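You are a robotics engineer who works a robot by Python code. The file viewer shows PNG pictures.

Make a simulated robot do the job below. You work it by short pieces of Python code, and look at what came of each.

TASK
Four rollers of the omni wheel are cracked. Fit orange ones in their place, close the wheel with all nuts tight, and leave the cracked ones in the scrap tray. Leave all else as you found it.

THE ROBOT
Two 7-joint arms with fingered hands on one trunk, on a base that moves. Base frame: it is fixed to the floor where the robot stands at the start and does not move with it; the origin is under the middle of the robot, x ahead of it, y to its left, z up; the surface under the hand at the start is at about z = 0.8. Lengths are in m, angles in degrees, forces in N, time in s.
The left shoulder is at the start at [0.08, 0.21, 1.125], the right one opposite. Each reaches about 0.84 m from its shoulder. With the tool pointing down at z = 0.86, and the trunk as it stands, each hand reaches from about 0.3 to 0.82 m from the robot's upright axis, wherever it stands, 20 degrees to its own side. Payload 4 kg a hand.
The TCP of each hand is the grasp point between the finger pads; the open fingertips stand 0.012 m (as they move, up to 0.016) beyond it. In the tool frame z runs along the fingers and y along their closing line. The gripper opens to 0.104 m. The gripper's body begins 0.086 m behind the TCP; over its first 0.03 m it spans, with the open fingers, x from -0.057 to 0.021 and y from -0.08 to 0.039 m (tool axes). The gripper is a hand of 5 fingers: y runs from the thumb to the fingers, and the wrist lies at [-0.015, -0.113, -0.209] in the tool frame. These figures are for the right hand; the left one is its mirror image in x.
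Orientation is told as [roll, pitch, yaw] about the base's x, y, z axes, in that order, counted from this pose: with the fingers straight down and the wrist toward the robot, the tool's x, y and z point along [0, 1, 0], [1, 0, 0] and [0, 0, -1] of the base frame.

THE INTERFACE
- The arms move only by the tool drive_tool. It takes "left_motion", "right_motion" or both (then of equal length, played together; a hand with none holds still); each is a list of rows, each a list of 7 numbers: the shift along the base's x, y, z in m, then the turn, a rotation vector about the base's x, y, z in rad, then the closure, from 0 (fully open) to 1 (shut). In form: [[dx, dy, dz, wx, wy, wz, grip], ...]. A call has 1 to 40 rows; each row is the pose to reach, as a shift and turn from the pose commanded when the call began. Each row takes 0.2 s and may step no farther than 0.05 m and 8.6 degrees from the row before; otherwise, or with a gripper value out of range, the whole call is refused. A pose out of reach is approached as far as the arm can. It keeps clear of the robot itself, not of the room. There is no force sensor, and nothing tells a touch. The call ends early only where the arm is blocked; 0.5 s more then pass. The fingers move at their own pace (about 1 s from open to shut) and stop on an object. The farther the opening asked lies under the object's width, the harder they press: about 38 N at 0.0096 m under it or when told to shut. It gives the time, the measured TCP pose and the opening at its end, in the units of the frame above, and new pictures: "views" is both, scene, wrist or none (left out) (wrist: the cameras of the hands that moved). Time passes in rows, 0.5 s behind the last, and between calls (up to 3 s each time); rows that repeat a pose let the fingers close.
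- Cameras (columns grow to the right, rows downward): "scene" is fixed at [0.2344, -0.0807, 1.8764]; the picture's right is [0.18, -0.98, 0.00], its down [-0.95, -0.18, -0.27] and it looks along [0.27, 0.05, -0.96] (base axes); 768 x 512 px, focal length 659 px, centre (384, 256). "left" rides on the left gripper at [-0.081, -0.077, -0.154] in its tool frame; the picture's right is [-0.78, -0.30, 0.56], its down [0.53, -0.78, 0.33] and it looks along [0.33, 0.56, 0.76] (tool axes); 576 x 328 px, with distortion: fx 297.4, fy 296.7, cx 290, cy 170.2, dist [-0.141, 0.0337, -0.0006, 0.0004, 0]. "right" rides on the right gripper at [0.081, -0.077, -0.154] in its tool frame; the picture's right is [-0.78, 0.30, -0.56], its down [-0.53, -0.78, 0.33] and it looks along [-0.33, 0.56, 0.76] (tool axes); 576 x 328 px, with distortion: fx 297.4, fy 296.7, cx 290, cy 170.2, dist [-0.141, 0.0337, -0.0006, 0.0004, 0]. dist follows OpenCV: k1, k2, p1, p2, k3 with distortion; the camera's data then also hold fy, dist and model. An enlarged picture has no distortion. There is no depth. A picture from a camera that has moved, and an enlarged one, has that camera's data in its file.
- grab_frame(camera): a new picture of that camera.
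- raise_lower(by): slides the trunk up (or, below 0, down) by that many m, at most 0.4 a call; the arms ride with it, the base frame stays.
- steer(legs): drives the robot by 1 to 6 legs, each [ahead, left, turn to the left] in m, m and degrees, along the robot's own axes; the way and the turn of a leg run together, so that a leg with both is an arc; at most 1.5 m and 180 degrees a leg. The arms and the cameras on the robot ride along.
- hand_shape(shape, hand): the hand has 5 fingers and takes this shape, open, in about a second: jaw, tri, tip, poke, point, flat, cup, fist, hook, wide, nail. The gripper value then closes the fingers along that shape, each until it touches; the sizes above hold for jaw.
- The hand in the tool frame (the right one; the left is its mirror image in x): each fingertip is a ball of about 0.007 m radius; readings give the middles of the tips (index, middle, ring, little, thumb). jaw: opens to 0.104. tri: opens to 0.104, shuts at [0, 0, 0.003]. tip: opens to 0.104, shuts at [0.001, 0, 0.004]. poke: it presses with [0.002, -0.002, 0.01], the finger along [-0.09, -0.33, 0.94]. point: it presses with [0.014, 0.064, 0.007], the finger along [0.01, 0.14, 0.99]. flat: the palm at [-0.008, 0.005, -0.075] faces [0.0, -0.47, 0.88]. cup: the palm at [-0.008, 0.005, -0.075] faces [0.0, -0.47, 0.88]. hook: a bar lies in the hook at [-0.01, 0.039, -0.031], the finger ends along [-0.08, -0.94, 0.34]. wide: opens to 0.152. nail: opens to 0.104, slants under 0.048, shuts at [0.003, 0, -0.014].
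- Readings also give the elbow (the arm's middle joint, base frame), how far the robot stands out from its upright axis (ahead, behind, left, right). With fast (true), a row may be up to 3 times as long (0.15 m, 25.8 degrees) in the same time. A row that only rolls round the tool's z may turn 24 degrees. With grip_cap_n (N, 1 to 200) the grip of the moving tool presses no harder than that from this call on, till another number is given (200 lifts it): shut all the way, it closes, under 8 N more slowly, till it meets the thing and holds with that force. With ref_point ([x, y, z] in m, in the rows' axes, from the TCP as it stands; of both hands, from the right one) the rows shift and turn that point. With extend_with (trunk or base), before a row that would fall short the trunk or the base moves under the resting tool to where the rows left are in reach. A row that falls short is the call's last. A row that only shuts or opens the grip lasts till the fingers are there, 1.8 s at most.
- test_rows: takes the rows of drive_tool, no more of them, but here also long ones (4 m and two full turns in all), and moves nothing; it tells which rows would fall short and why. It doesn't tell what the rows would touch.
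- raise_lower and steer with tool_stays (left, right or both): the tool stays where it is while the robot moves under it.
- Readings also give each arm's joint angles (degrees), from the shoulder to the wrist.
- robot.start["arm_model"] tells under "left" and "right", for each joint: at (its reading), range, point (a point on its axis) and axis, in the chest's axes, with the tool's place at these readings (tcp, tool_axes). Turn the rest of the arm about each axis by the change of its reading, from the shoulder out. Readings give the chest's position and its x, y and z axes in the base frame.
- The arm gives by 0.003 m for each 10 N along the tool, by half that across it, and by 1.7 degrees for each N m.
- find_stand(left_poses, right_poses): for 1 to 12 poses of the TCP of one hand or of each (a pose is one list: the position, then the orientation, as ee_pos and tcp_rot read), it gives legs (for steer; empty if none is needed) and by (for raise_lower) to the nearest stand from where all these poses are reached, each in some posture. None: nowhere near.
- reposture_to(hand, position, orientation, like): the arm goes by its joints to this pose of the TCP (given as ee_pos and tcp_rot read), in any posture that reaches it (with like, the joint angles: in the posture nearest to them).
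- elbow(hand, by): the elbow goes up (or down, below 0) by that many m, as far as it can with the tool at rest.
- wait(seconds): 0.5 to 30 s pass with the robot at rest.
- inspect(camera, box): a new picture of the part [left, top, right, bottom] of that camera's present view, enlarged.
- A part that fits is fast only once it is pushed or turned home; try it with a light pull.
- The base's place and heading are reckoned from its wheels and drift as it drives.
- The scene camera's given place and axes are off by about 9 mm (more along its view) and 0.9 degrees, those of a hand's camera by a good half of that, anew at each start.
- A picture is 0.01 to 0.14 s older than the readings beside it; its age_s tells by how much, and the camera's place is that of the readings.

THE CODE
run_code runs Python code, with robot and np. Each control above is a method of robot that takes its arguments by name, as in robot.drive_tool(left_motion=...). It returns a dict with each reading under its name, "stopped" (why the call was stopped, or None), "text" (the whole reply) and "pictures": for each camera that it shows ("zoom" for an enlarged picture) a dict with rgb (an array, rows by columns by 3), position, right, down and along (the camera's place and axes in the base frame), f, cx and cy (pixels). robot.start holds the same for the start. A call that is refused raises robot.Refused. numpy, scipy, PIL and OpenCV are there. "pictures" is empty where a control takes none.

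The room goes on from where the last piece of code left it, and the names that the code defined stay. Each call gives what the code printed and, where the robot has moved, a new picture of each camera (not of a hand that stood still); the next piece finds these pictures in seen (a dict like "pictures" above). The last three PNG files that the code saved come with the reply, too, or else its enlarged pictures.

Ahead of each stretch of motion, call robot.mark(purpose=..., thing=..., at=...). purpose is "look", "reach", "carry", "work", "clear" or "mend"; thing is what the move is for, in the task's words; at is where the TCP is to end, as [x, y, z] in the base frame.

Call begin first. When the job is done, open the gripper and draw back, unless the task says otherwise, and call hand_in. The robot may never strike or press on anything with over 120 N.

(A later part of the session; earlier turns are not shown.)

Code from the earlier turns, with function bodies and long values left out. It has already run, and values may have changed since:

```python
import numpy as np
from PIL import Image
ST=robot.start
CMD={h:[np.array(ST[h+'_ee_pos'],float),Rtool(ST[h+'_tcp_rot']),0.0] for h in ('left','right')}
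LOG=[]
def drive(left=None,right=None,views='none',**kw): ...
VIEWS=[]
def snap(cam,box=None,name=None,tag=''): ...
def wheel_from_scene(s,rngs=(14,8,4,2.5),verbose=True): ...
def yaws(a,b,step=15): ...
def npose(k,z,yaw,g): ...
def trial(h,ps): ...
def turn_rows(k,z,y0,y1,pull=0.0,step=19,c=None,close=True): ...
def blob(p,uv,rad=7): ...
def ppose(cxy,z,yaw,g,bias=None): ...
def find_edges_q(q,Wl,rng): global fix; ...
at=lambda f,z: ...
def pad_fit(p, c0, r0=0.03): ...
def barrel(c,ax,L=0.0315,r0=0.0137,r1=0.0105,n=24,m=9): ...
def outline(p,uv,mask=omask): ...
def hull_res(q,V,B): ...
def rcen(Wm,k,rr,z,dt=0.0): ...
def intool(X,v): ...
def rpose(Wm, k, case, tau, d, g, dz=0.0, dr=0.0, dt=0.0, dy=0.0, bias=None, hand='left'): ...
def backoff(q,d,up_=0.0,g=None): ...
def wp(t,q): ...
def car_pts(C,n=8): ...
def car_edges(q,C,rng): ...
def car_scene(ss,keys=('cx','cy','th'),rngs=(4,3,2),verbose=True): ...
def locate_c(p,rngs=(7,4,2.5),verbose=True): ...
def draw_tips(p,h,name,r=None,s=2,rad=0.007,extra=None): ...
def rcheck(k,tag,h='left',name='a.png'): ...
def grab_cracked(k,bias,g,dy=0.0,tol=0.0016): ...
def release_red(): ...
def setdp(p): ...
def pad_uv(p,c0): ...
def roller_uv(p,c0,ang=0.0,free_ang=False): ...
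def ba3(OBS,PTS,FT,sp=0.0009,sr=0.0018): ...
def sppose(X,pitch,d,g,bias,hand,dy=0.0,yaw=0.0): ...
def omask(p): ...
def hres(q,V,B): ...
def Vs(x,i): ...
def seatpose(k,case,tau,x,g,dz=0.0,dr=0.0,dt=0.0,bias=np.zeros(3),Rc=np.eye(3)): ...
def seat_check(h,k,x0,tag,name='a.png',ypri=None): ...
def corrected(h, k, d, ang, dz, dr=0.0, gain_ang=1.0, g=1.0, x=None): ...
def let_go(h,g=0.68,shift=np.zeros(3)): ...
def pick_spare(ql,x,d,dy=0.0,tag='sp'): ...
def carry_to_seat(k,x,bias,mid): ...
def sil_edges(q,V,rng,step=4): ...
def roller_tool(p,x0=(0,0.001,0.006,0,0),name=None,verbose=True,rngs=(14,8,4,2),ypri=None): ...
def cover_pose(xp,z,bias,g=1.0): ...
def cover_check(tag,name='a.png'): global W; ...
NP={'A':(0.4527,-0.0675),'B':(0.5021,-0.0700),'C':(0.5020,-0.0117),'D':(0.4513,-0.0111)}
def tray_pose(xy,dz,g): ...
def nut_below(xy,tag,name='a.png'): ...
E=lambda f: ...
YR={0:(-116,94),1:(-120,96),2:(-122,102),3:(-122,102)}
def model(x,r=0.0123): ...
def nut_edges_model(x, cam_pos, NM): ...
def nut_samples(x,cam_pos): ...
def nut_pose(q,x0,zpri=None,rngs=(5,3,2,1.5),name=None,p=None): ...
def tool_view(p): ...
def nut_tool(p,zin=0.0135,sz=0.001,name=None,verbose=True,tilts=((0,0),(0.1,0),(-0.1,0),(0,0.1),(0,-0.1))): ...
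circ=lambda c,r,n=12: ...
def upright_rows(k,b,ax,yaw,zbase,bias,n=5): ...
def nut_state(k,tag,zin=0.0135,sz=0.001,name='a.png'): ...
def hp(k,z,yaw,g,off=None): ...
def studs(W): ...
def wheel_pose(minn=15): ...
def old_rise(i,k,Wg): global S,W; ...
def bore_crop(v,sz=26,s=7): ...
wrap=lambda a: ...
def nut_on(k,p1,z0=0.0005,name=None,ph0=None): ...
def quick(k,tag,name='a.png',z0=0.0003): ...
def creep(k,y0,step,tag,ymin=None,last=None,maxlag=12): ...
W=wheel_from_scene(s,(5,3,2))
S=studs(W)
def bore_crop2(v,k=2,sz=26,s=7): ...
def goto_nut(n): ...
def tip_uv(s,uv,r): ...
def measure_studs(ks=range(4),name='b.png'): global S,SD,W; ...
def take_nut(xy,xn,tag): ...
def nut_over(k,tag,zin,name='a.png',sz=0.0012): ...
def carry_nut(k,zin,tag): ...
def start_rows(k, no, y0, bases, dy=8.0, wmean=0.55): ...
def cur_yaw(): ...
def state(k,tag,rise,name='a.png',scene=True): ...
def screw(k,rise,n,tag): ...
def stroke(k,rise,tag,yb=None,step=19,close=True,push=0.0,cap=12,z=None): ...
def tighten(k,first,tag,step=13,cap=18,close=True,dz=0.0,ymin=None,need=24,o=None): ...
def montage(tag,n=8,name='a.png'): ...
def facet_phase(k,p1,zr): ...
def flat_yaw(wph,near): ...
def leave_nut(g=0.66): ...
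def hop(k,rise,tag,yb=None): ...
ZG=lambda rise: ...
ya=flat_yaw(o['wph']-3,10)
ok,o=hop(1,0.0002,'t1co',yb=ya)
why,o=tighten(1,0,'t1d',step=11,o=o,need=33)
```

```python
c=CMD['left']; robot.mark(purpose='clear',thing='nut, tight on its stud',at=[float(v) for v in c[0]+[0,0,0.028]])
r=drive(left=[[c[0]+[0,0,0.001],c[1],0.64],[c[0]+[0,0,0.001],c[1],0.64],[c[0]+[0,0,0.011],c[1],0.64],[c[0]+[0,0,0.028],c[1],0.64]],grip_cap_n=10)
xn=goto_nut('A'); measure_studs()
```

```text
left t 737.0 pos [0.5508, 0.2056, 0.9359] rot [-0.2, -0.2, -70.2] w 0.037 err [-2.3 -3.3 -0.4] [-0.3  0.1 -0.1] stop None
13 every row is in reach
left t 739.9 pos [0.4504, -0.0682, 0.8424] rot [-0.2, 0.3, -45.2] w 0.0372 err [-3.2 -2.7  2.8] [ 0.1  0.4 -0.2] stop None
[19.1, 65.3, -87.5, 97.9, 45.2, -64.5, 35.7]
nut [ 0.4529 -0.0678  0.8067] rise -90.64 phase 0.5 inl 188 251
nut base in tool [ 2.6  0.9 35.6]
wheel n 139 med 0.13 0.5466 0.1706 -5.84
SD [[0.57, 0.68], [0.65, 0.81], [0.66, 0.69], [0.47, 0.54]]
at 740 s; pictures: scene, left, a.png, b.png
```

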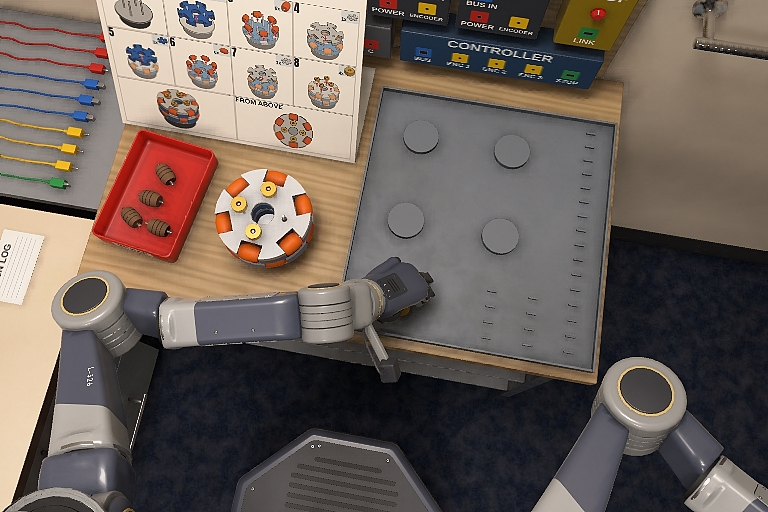

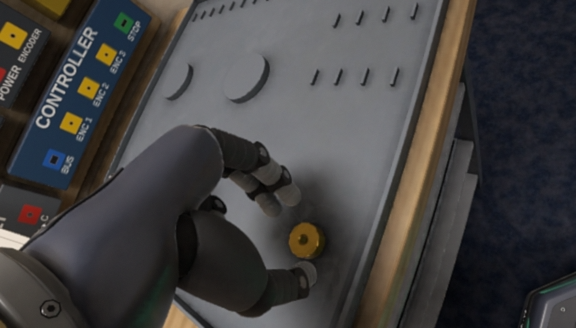

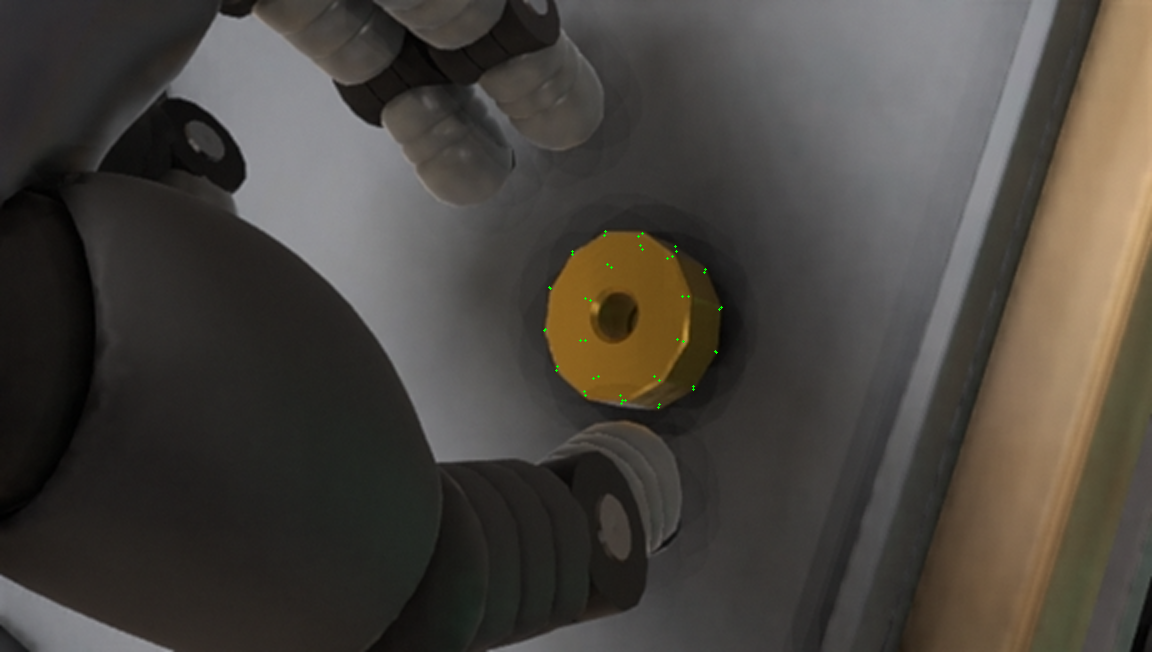

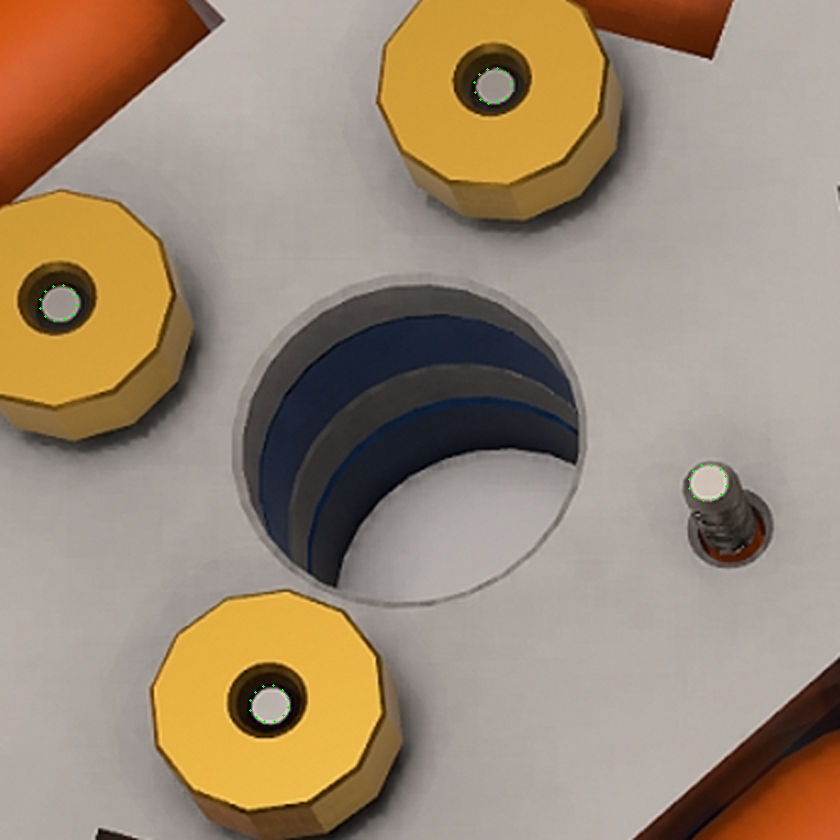

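```python
print(ST['left_elbow']); YR[3]=(-114,96)
res=take_nut(NP['A'],xn,'nA')
if res is not None and ST['left_grip_width']>0.012 and np.abs(np.degrees(res[0][1][:2])).max()<7:
    zin=(res[1]+res[0][0][2])/2; no=carry_nut(3,zin,'m3a'); print(ST['left_elbow'])
```

```text
[0.3289, 0.3178, 1.0163]
left t 741.2 pos [0.4515, -0.0675, 0.8184] rot [-0.2, 0.3, -45.2] w 0.037 err [-2.9 -2.5  0.8] [ 0.1  0.4 -0.2] stop None
nut [ 0.4522 -0.0675  0.8067] rise -90.64 phase 2.5 inl 208 291
nut base in tool [ 0.9  0.3 11.9]
left t 742.7 pos [0.4513, -0.0673, 0.8185] rot [-0.2, 0.3, -45.2] w 0.0187 err [-3.1 -2.3  0.9] [ 0.1  0.4 -0.2] stop None
[[-0.009, 0.0148, 0.004], [0.0082, 0.0156, 0.0043], [0.0238, -0.007, -0.0602], [0.0358, -0.0078, -0.0648], [0.0001, -0.0173, 0.0034]]
zin 0.011890532456057947
nut in tool: base [-0.  -0.   9.7] lean (x,y) deg [-1.9  0.9] phase 16.1 med 0.36 48
24 every row is in reach
left t 748.1 pos [0.5424, 0.1355, 0.9259] rot [0.2, -0.2, 95.8] w 0.0161 err [-2.6 -2.   0.5] [ 0.2  0.2 -0.2] stop None
[7.6, 97.8, -103.8, 61.9, 83.3, -113.1, 145.6] [[-0.009, 0.0148, 0.004], [0.0089, 0.0162, 0.0043], [0.0252, -0.0043, -0.0663], [0.0366, -0.0062, -0.0706], [0.0015, -0.0172, 0.0033]]
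in tool [ 1.   0.6 11.5] | base - stud [-1.9  0.6 17.5] lean [ 1.1 -0.2] | true-cmd [-2.4 -2.   1. ] w 0.0161
[0.3726, 0.2677, 1.1855]
at 748 s; pictures: scene, left, b.png, a.png
```

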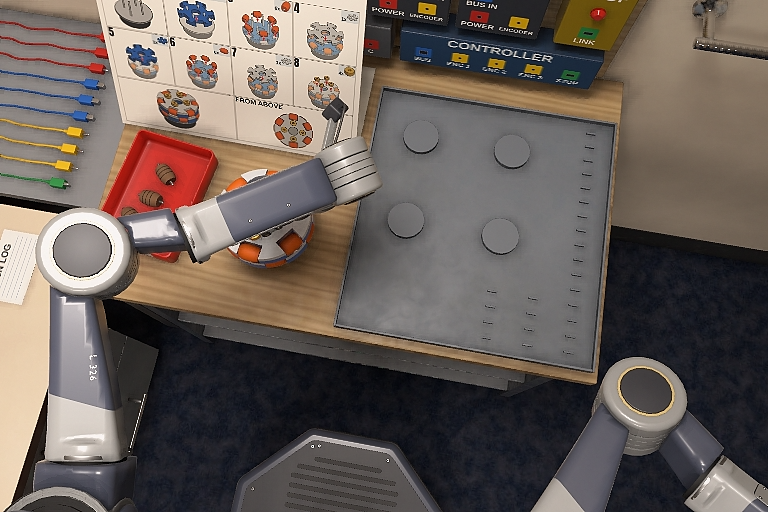

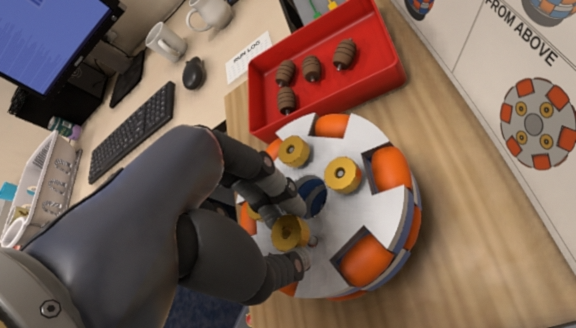

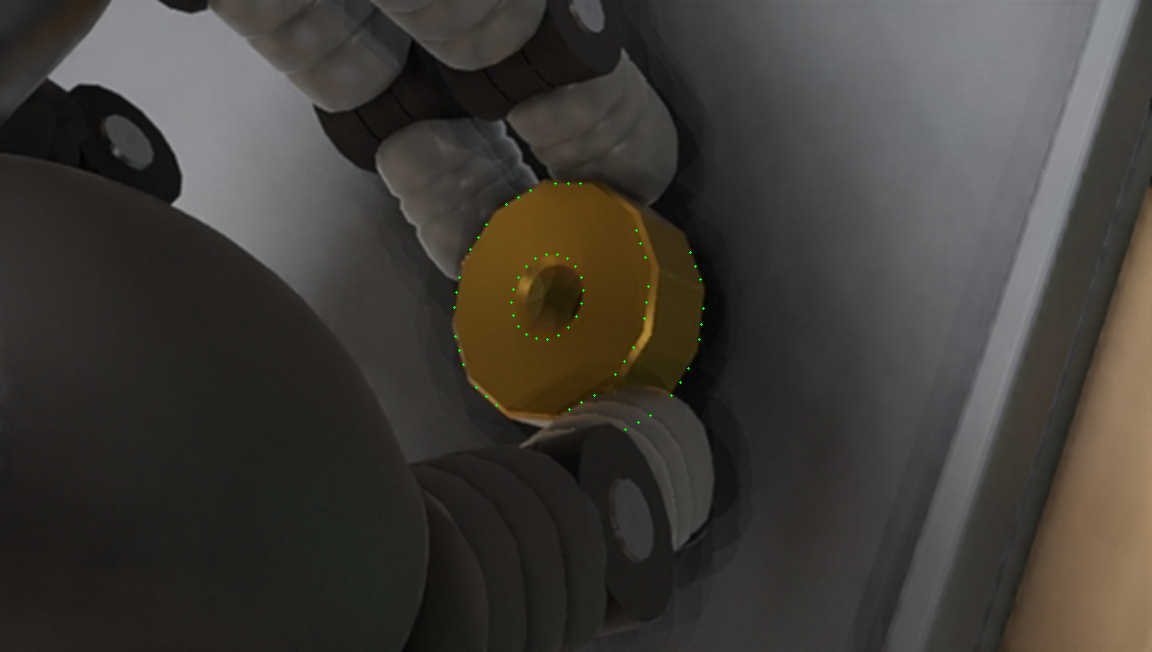

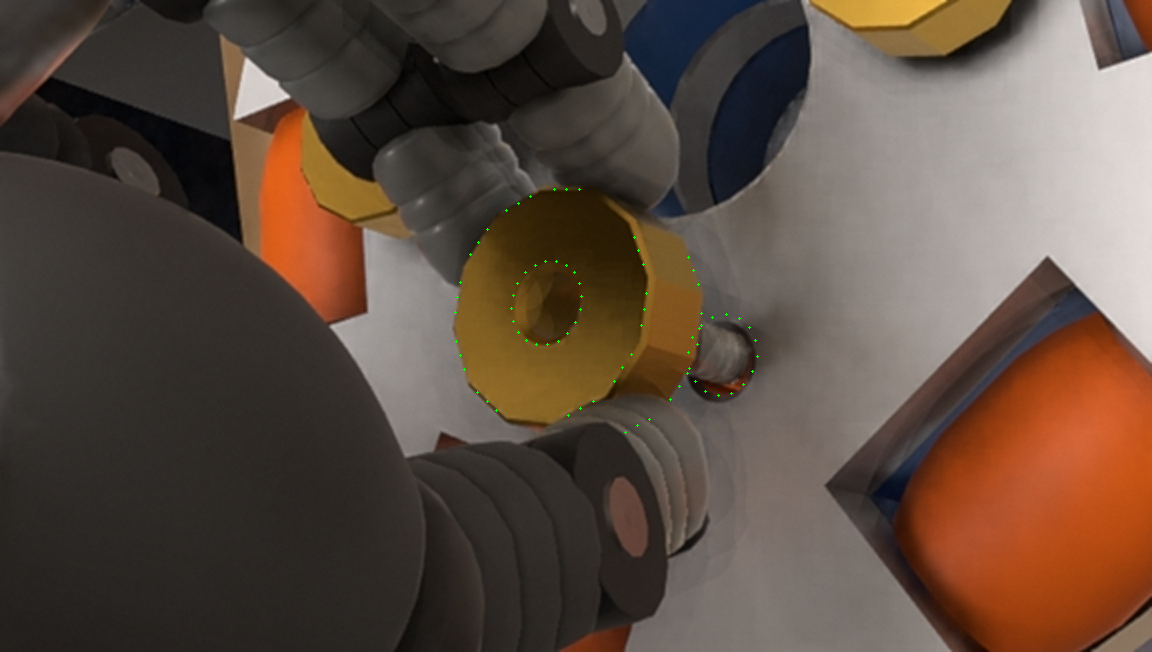

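```python
YR[3]=(-122,88)
robot.mark(purpose='work',thing='nut, screwed onto its stud',at=[float(S[3,0]),float(S[3,1]),0.909])
ps=start_rows(3,no,cur_yaw(),np.array([16.3,14.3,12.7,11.4,10.4,9.4,8.4])*1e-3,dy=6.0)
r=drive(left=ps); no=nut_over(3,'m3b',no['b'][2])
if np.abs(no['lean']).max()<4.5 and no['B'][2]<0.0103:
    ps=start_rows(3,no,cur_yaw(),np.array([7.8,6.8,5.9,5.1,4.5,4.0,3.7])*1e-3,dy=7.0)
    r=drive(left=ps); no=nut_over(3,'m3c',no['b'][2],name='b.png')
```

```text
left t 749.9 pos [0.5438, 0.134, 0.9173] rot [0.1, -0.1, 54.1] w 0.0169 err [-1.9 -2.4  0.6] [0.1 0.  0.1] stop None
in tool [ 1.6  1.2 12.6] | base - stud [-0.4  0.6  7.8] lean [ 0.9 -1.2] | true-cmd [-2.1 -2.3  1.1] w 0.0169
left t 751.7 pos [0.543, 0.1341, 0.9145] rot [0.0, -0.1, 5.2] w 0.0168 err [-1.1 -1.9  1.5] [ 0.  -0.1  0.2] stop None
in tool [ 1.7  0.7 11.9] | base - stud [-0.3 -0.1  5.6] lean [ 0.1 -2.1] | true-cmd [-1.5 -2.5  1.8] w 0.0168
at 752 s; pictures: scene, left, a.png, b.png
```

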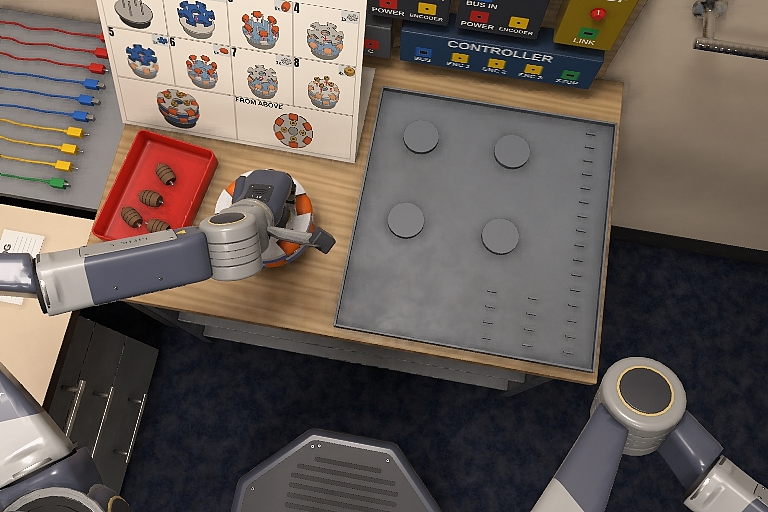

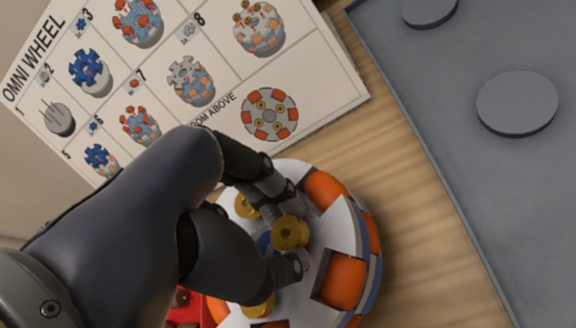

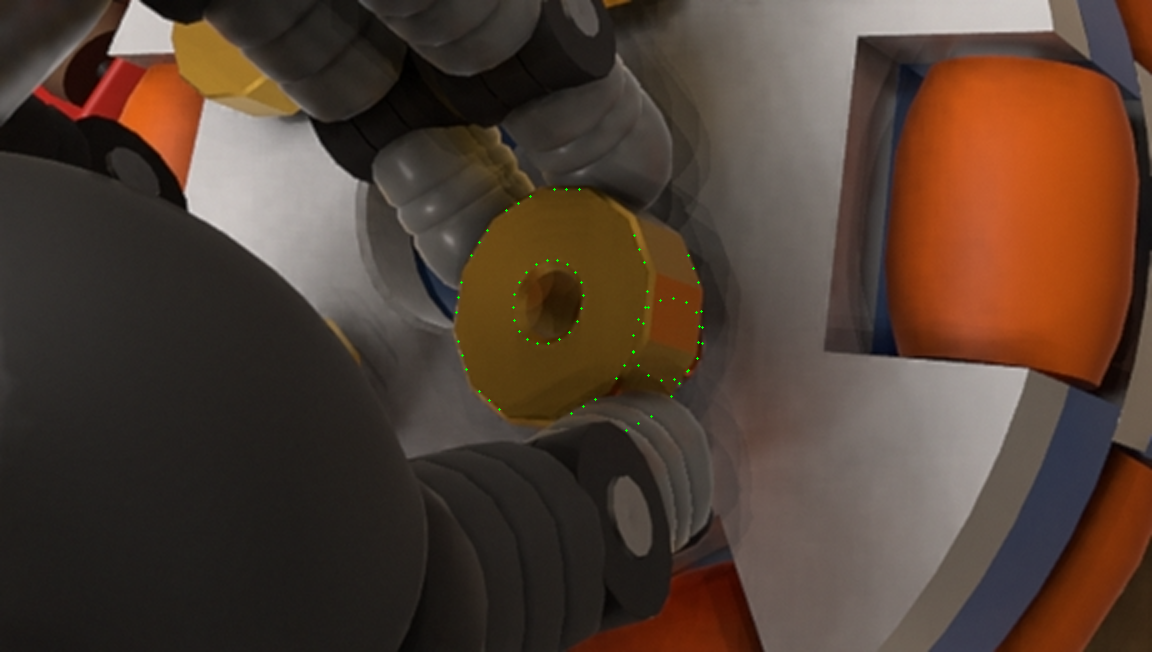

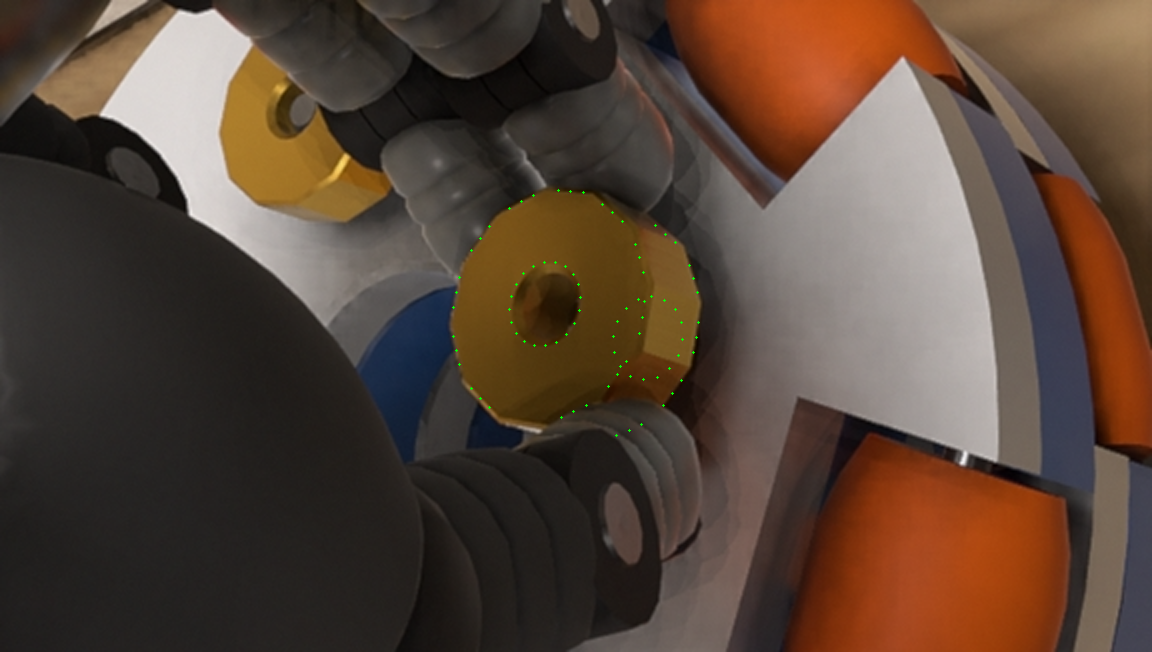

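```python
c=CMD['left']; y=cur_yaw(); z0=c[0][2]; off=(0.0013,0.0006)
ps=[hp(3,z0-0.0006*(i+1),y-8*(i+1),1.0,off) for i in range(3)]; y2=y-24
ps+=[hp(3,z0-0.0018+(yy-y2)/360*0.001,yy,1.0,off) for yy in yaws(y2+8,YR[3][0],17)[1:]]
r=drive(left=ps); o1=state(3,'m3d',0.004)
if o1['rise']<0.0048 and o1['cost']<0.3:
    ok,o2=hop(3,o1['rise'],'m3e'); RISE=(o1['rise']+o2['rise'])/2; print(RISE)
    if ok: RISE=screw(3,RISE,2,'m3f')
```

```text
left t 754.2 pos [0.5428, 0.1363, 0.9135] rot [0.1, -0.6, -122.2] w 0.0179 err [-1.4 -2.4  2.6] [-0.6  0.2 -0.2] stop None
   rise 4.19 phase 15.4 (tool 17.6) fit 0.09 base in tool [ 1.1 -0.4 11.4] wheel 0.0 mm -0.01 deg n 73
left t 758.8 pos [0.5447, 0.1344, 0.9126] rot [-0.2, -0.4, 88.0] w 0.035 err [-1.3 -2.4  0.3] [ 0.4 -0.2 -0. ] stop None
   rise 3.78 phase 13.9 (tool 15.9) fit 0.08 base in tool [ 1.6  0.9 11.9] wheel 0.0 mm -0.03 deg n 53
0.003985287424034908
left t 763.0 pos [0.5417, 0.1373, 0.9132] rot [0.0, -0.3, -122.0] w 0.0164 err [-2.8 -1.3  1.5] [-0.3  0.2 -0. ] stop None
   rise 3.73 phase 14.8 (tool 16.8) fit 0.17 base in tool [ 1.7  0.9 11.7] wheel 0.0 mm -0.02 deg n 73
left t 767.6 pos [0.5429, 0.1348, 0.9125] rot [0.0, -0.3, 88.0] w 0.0342 err [-3.1 -2.   0.8] [ 0.3 -0.  -0. ] stop None
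   rise 3.20 phase 13.7 (tool 15.7) fit 0.09 base in tool [ 0.5  0.8 12.1] wheel 0.0 mm -0.02 deg n 55
rise 3.47
left t 771.4 pos [0.544, 0.1366, 0.9138] rot [-0.1, -0.3, -121.9] w 0.0154 err [-0.5 -2.   2.7] [-0.2  0.2  0.1] stop None
   rise 3.04 phase 17.7 (tool 19.6) fit 0.09 base in tool [ 0.7  0.  12.2] wheel 0.0 mm -0.02 deg n 72
left t 776.2 pos [0.5454, 0.1342, 0.9117] rot [-0.3, -0.4, 88.0] w 0.0358 err [-0.6 -2.6  0.6] [ 0.4 -0.3 -0. ] stop None
   rise 2.60 phase 15.2 (tool 17.2) fit 0.09 base in tool [ 1.1  1.  12.2] wheel 0.0 mm -0.03 deg n 55
rise 2.82
at 776 s; pictures: scene, left, a.png, b.png
```

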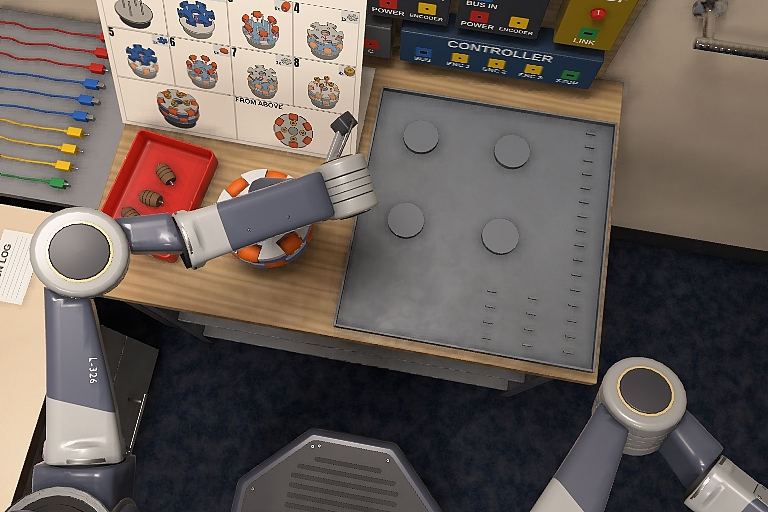

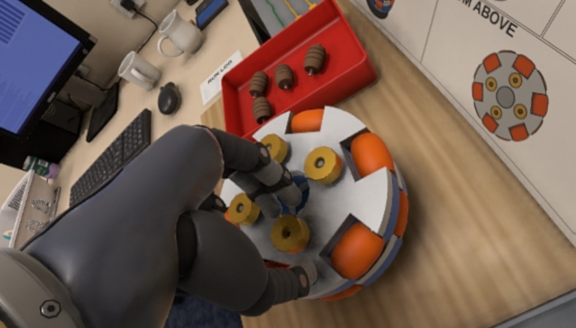

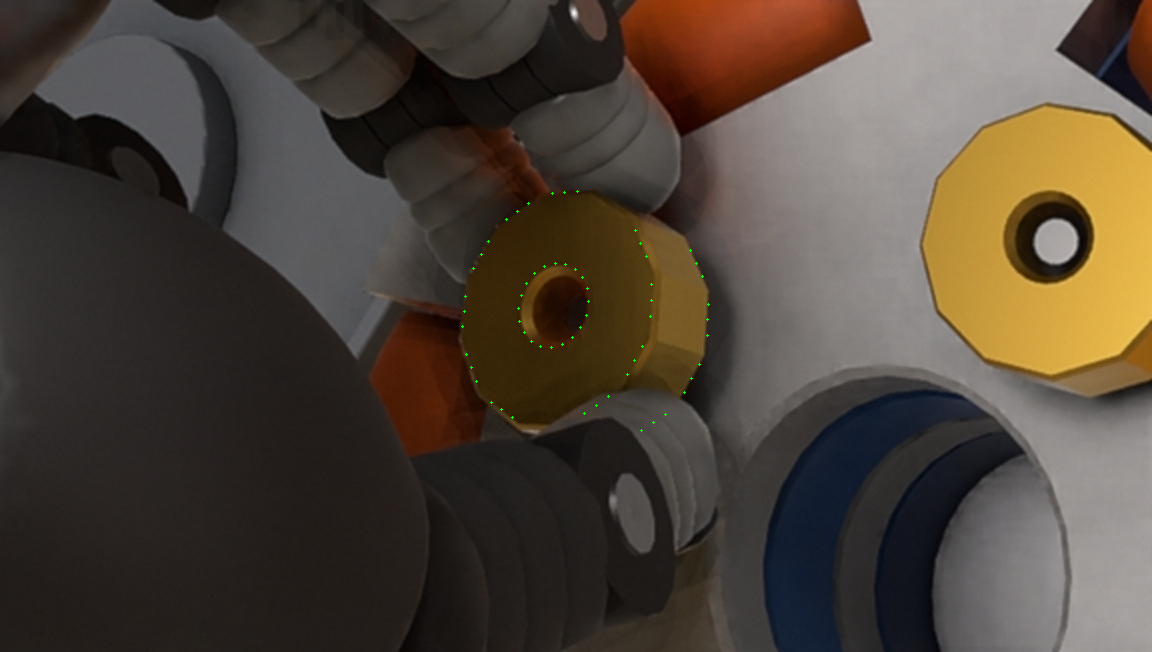

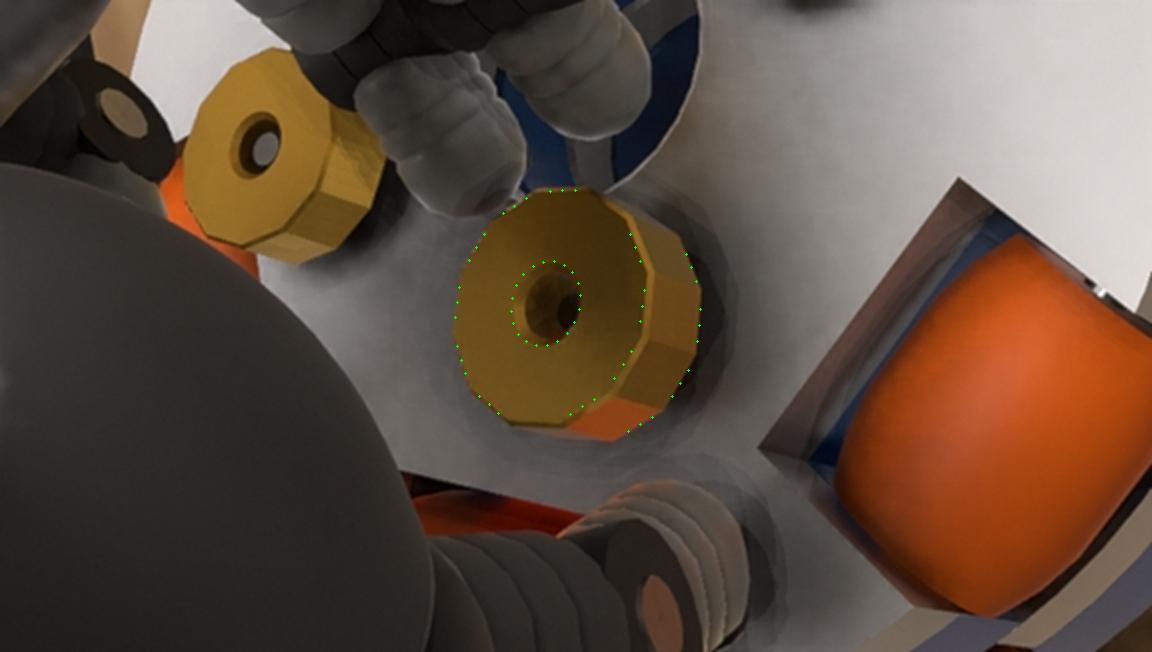

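```python
print([l['left_joint angles'] for l in LOG[-2:]])
YR[3]=(-134,92)
if trial('left',turn_rows(3,CMD['left'][0][2],88,-134)):
    RISE=screw(3,RISE,4,'m3g'); print([l['left_joint angles'] for l in LOG[-2:]])
```

```text
[[25.4, 86.7, -86.0, 47.4, 121.7, -96.5, -97.7], [7.7, 101.0, -110.7, 66.3, 86.1, -105.7, 142.2]]
14 every row is in reach
left t 780.1 pos [0.5433, 0.1362, 0.9115] rot [0.3, -0.8, -133.8] w 0.0173 err [-1.4 -2.5  1. ] [-0.8  0.3  0.2] stop None
   rise 2.42 phase 8.1 (tool 21.9) fit 0.16 base in tool [ 0.8  1.  11.7] wheel 0.0 mm -0.03 deg n 72
left t 784.9 pos [0.5435, 0.1329, 0.911] rot [0.2, -0.3, 92.1] w 0.0341 err [-2.5 -3.9  0.6] [0.3 0.2 0.1] stop None
   rise 2.12 phase 5.2 (tool 3.1) fit 0.17 base in tool [-0.1  1.2 12.5] wheel 0.0 mm -0.02 deg n 52
rise 2.27
left t 788.7 pos [0.543, 0.1362, 0.9117] rot [-0.1, -0.4, -133.8] w 0.0164 err [-1.7 -2.5  1.9] [-0.2  0.3  0.2] stop None
   rise 1.84 phase 29.2 (tool 13.0) fit 0.11 base in tool [ 0.9 -0.1 11.6] wheel 0.0 mm -0.02 deg n 75
left t 793.5 pos [0.5441, 0.1337, 0.9128] rot [0.0, -0.2, 91.9] w 0.0354 err [-1.9 -3.1  2.9] [ 0.2  0.  -0.1] stop None
   rise 1.48 phase 27.5 (tool 25.6) fit 0.08 base in tool [ 1.1  0.8 13.2] wheel 0.0 mm -0.04 deg n 52
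rise 1.66
left t 797.7 pos [0.5419, 0.1368, 0.9098] rot [0.1, -0.5, -133.9] w 0.0146 err [-2.8 -1.9  0.5] [-0.4  0.3  0.1] stop None
   rise 1.27 phase 16.0 (tool 29.9) fit 0.16 base in tool [ 2.2 -0.4 12.5] wheel 0.1 mm -0.03 deg n 72
left t 802.4 pos [0.544, 0.1345, 0.9093] rot [-0.2, -0.3, 92.0] w 0.0349 err [-2.  -2.3  0. ] [ 0.3 -0.2 -0. ] stop None
   rise 0.79 phase 13.2 (tool 11.2) fit 0.11 base in tool [ 0.7  0.8 12.3] wheel 0.0 mm -0.03 deg n 53
rise 1.03
left t 806.2 pos [0.5431, 0.137, 0.9097] rot [0.0, -0.5, -134.1] w 0.0163 err [-1.6 -1.7  1. ] [-0.4  0.3 -0.1] stop None
   rise 0.60 phase 3.4 (tool 17.5) fit 0.13 base in tool [ 1.3  0.1 12. ] wheel 0.1 mm -0.04 deg n 73
left t 811.1 pos [0.5446, 0.1361, 0.9099] rot [0.1, -0.2, 91.9] w 0.035 err [-1.4 -0.7  1.3] [ 0.2  0.1 -0.1] stop None
   rise 0.24 phase 2.7 (tool 0.8) fit 0.13 base in tool [ 1.4  0.7 12.8] wheel 0.1 mm -0.05 deg n 53
rise 0.42
[[19.9, 88.7, -86.8, 39.9, 121.9, -105.1, -109.1], [6.6, 102.9, -112.0, 63.8, 90.0, -107.0, 143.3]]
at 811 s; pictures: scene, left, a.png, b.png
```

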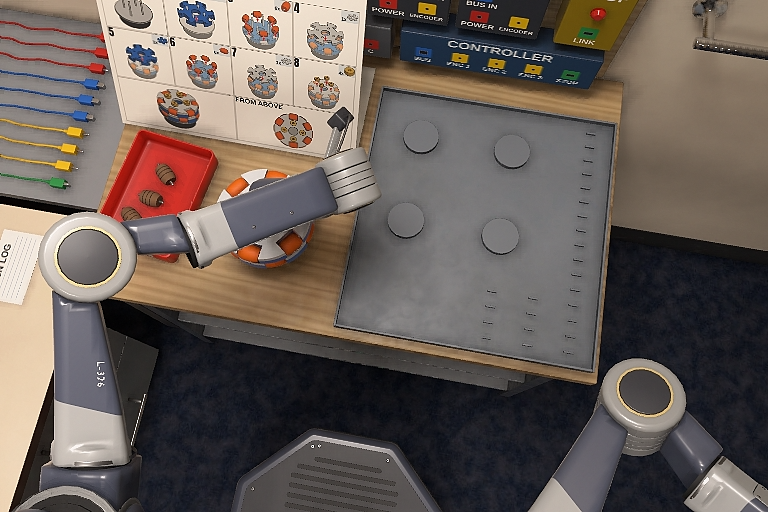

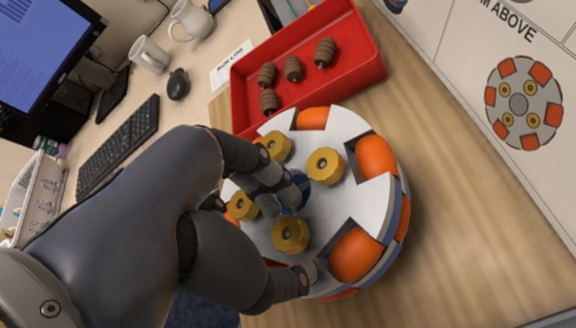

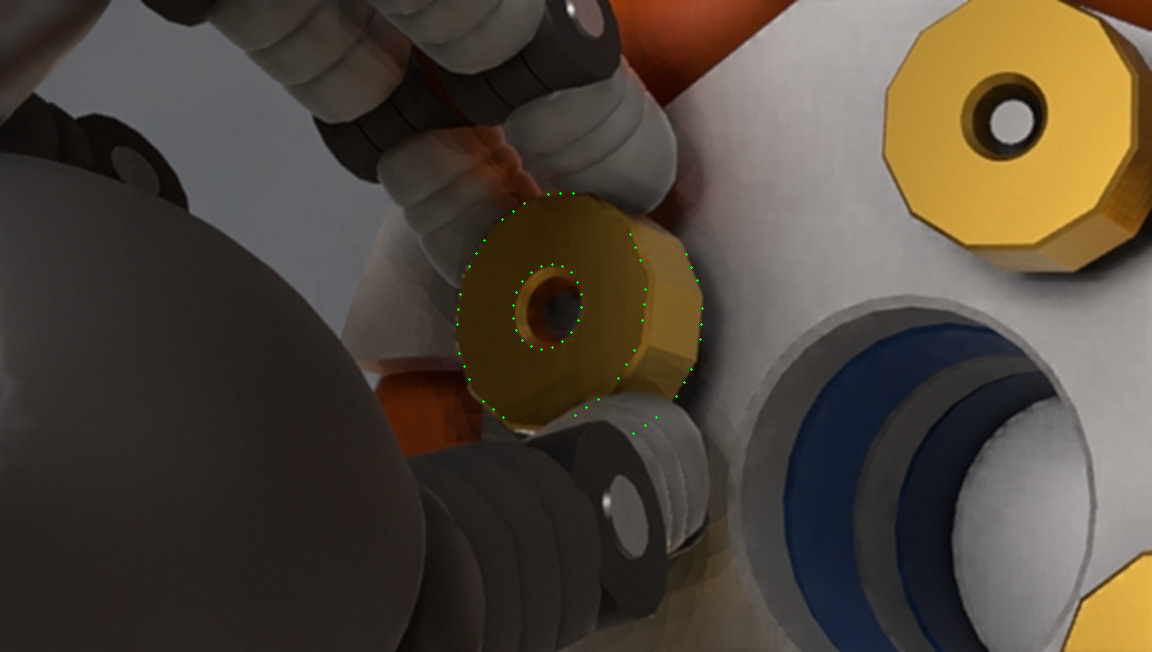

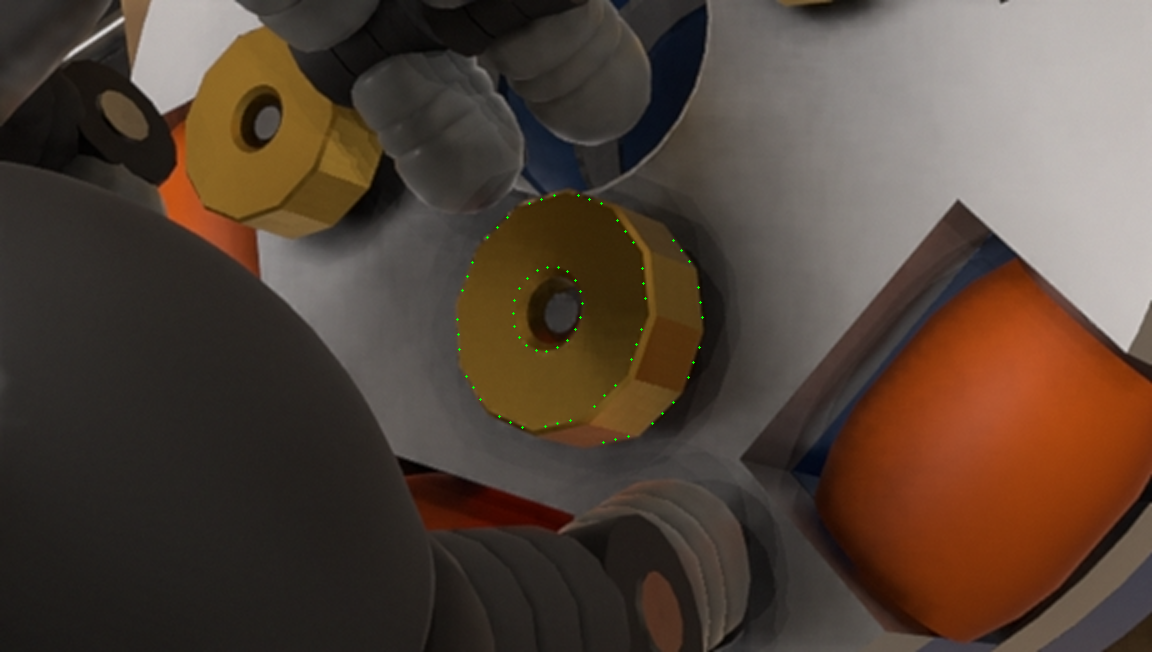

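```python
def tighten(k,first,tag,step=11,cap=18,close=True,dz=0.0,ymin=None,need=44,o=None):
    c=CMD['left']; y=cur_yaw(); z0=c[0][2]+dz; ymin=YR[k][0] if ymin is None else ymin; tmin=0
    if first:
        r=drive(left=turn_rows(k,z0,y,y-first,step=15,close=close,c=[c[0]+[0,0,dz],c[1],1.0]),grip_cap_n=cap); y-=first; z0=CMD['left'][0][2]; o=state(k,tag,0.0); tmin=r['left_fingertips'][4][0]*1000; print('     thumb',tmin)
        if abs(o['dcam'])>1.5 or o['w']<0.011: return 'moved',o
        if tmin>4: return 'slipped',o
    H=[(y,0.0)]; adv=0.0
    while y-step>=ymin-3:
        y-=step; r=drive(left=[npose(k,z0,y,1.0)],grip_cap_n=cap); prev=o; o=state(k,tag,0.0); tp=np.array(r['left_fingertips'])*1000
        a=(prev['wph']-o['wph']+8)%30-8; adv+=a; H.append((y,adv)); print('     yaw',round(y),'nut advanced',round(a,1),'sum',round(adv,1),'thumb',tp[4].round(1)); tmin=min(tmin,tp[4,0])
        if r['stopped'] or abs(o['dcam'])>1.5 or (o['n']>30 and (abs(o['dth'])>1.0 or o['dS']>0.002)) or o['w']<0.011: return 'moved',o
        if tp[4,0]>tmin+5: return 'slipped',o
        back=[h for h in H if h[0]-y>=need]
        if back and adv-back[-1][1]<4: return 'stands',o
    return 'end',o
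why,o=tighten(3,125,'t3',dz=-0.0005); print(why); montage('t3',n=12,name='b.png')
```

```text
left t 814.8 pos [0.5441, 0.1363, 0.9094] rot [0.1, -0.3, -33.0] w 0.0172 err [ 0.3 -0.7  1.6] [-0.1 -0.3  0. ] stop None
   rise 0.07 phase 22.4 (tool 25.4) fit 0.12 base in tool [-0.4  0.5 11.9] wheel 0.1 mm -0.07 deg n 48
     thumb -4.3
left t 815.4 pos [0.5438, 0.1365, 0.9093] rot [-0.1, -0.4, -43.8] w 0.0171 err [ 0.  -0.8  1.5] [-0.3 -0.2  0.2] stop None
   rise 0.25 phase 10.5 (tool 24.3) fit 0.15 base in tool [-0.2  0.9 11.7] wheel 0.1 mm -0.07 deg n 47
     yaw -44 nut advanced 11.9 sum 11.9 thumb [ -3.3 -15.2   2.4]
left t 816.1 pos [0.544, 0.1364, 0.9093] rot [0.0, -0.6, -54.3] w 0.0172 err [ 0.2 -1.1  1.5] [-0.5 -0.3  0.7] stop None
   rise 0.21 phase 1.5 (tool 25.8) fit 0.13 base in tool [-0.3  0.7 11.8] wheel 0.1 mm -0.07 deg n 55
     yaw -55 nut advanced 9.0 sum 20.9 thumb [ -2.  -15.1   2.3]
left t 816.6 pos [0.5443, 0.1364, 0.9094] rot [-0.2, -0.5, -65.6] w 0.0181 err [ 0.5 -1.3  1.6] [-0.5 -0.   0.4] stop None
   rise 0.32 phase 21.7 (tool 27.3) fit 0.14 base in tool [-0.2  0.8 11.9] wheel 0.1 mm -0.10 deg n 70
     yaw -66 nut advanced 9.8 sum 30.7 thumb [ -0.7 -15.3   1.2]
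left t 817.3 pos [0.5444, 0.1362, 0.9092] rot [0.1, -0.6, -76.5] w 0.0179 err [ 0.6 -1.8  1.4] [-0.6 -0.2  0.5] stop None
   rise 0.32 phase 13.5 (tool 30.0) fit 0.11 base in tool [-0.3  0.6 11.5] wheel 0.1 mm -0.10 deg n 72
     yaw -77 nut advanced 8.2 sum 38.9 thumb [ -0.1 -15.6   1.9]
left t 817.9 pos [0.5463, 0.1355, 0.9086] rot [0.6, -0.4, -87.6] w 0.0162 err [ 2.3 -2.7  0.8] [-0.4 -0.6  0.4] stop None
   rise 0.40 phase 9.2 (tool 6.8) fit 0.18 base in tool [-2.2  0.3 11.3] wheel 0.1 mm -0.10 deg n 78
     yaw -88 nut advanced 4.3 sum 43.2 thumb [  9.  -13.6   1. ]
slipped
at 818 s; pictures: scene, left, a.png, b.png
```

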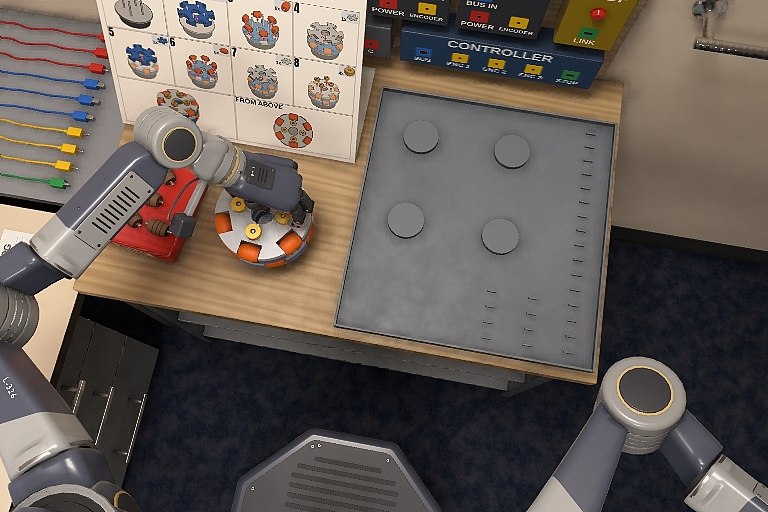

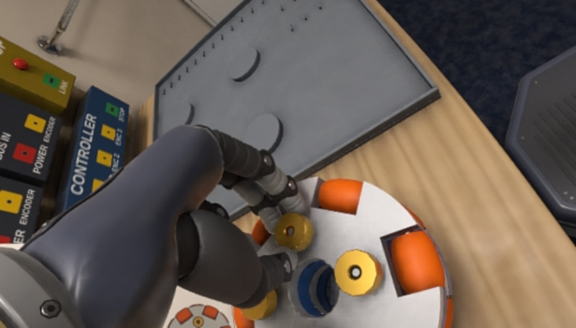

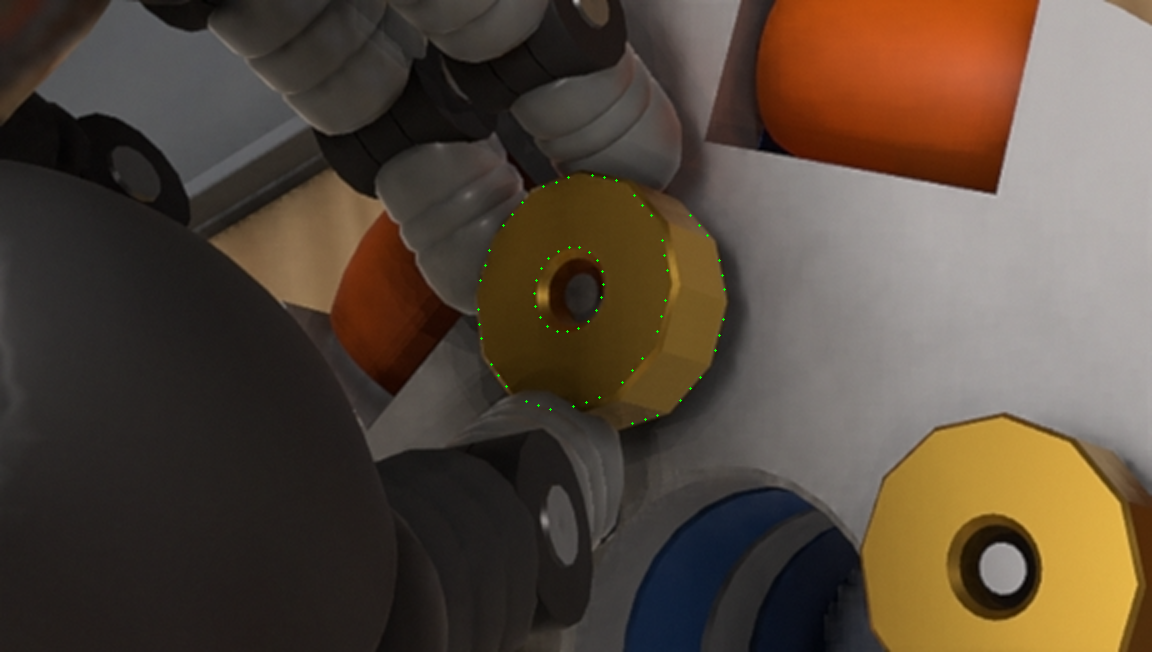

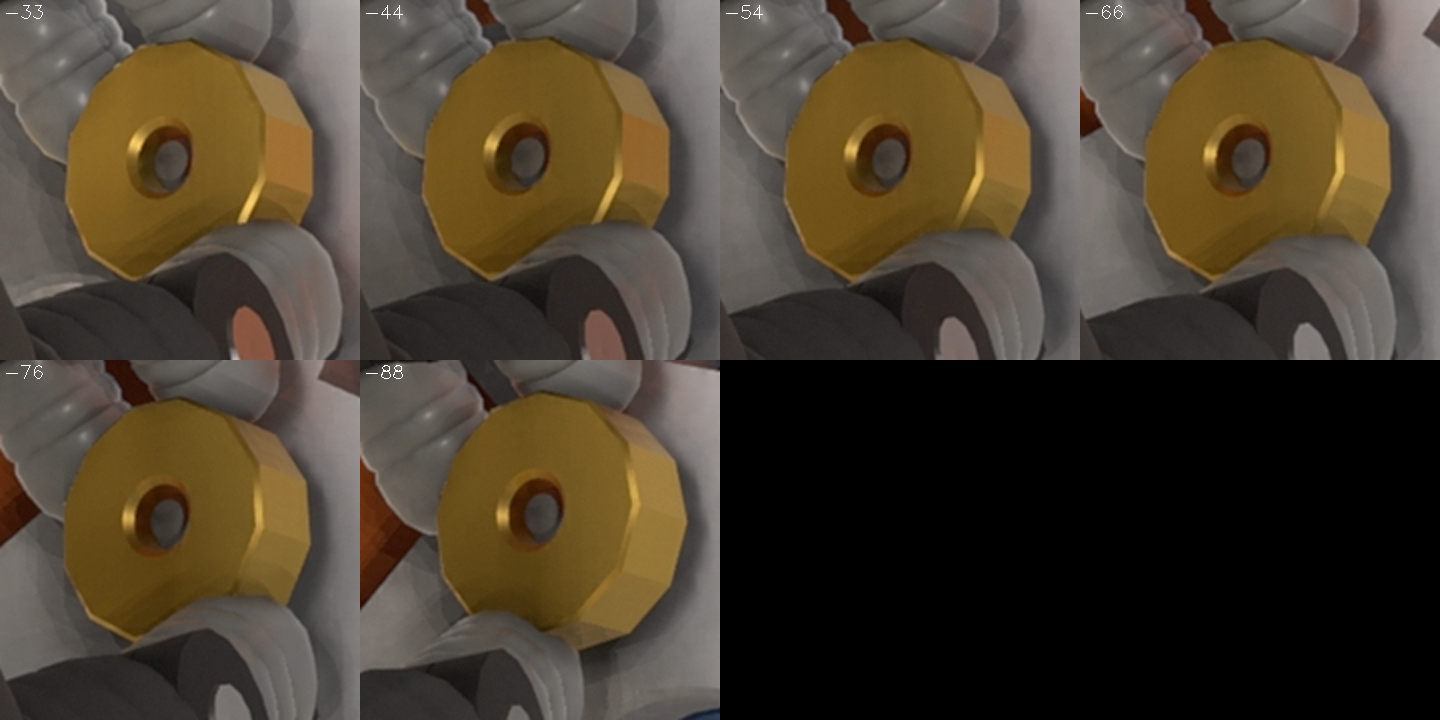

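```python
import inspect as _i
c=CMD['left']; robot.mark(purpose='clear',thing='nut, tight on its stud',at=[float(v) for v in c[0]+[0,0,0.028]])
g=0.66
r=drive(left=[[c[0]+[0,0,0.0005],c[1],g],[c[0]+[0,0,0.001],c[1],g],[c[0]+[0,0,0.011],c[1],g],[c[0]+[0,0,0.028],c[1],g]],grip_cap_n=10)
s=snap('scene',[200,155,328,270],tag='w'); Wn=wheel_from_scene(s,(6,3,2)); print(np.linalg.norm(studs(Wn)-S,axis=1)*1000, np.degrees(Wn['th']-W['th']))
Image.fromarray(s['rgb']).save('a.png')
```

```text
left t 819.9 pos [0.5423, 0.1352, 0.9368] rot [0.2, 0.1, -87.9] w 0.035 err [-1.7 -3.   1. ] [ 0.1 -0.2  0.1] stop None
wheel n 75 med 0.12 0.5465 0.1707 -5.96
[0.11009242 0.00976386 0.10593034 0.15246719] -0.11403875695236014
at 820 s; pictures: scene, left, a.png
```

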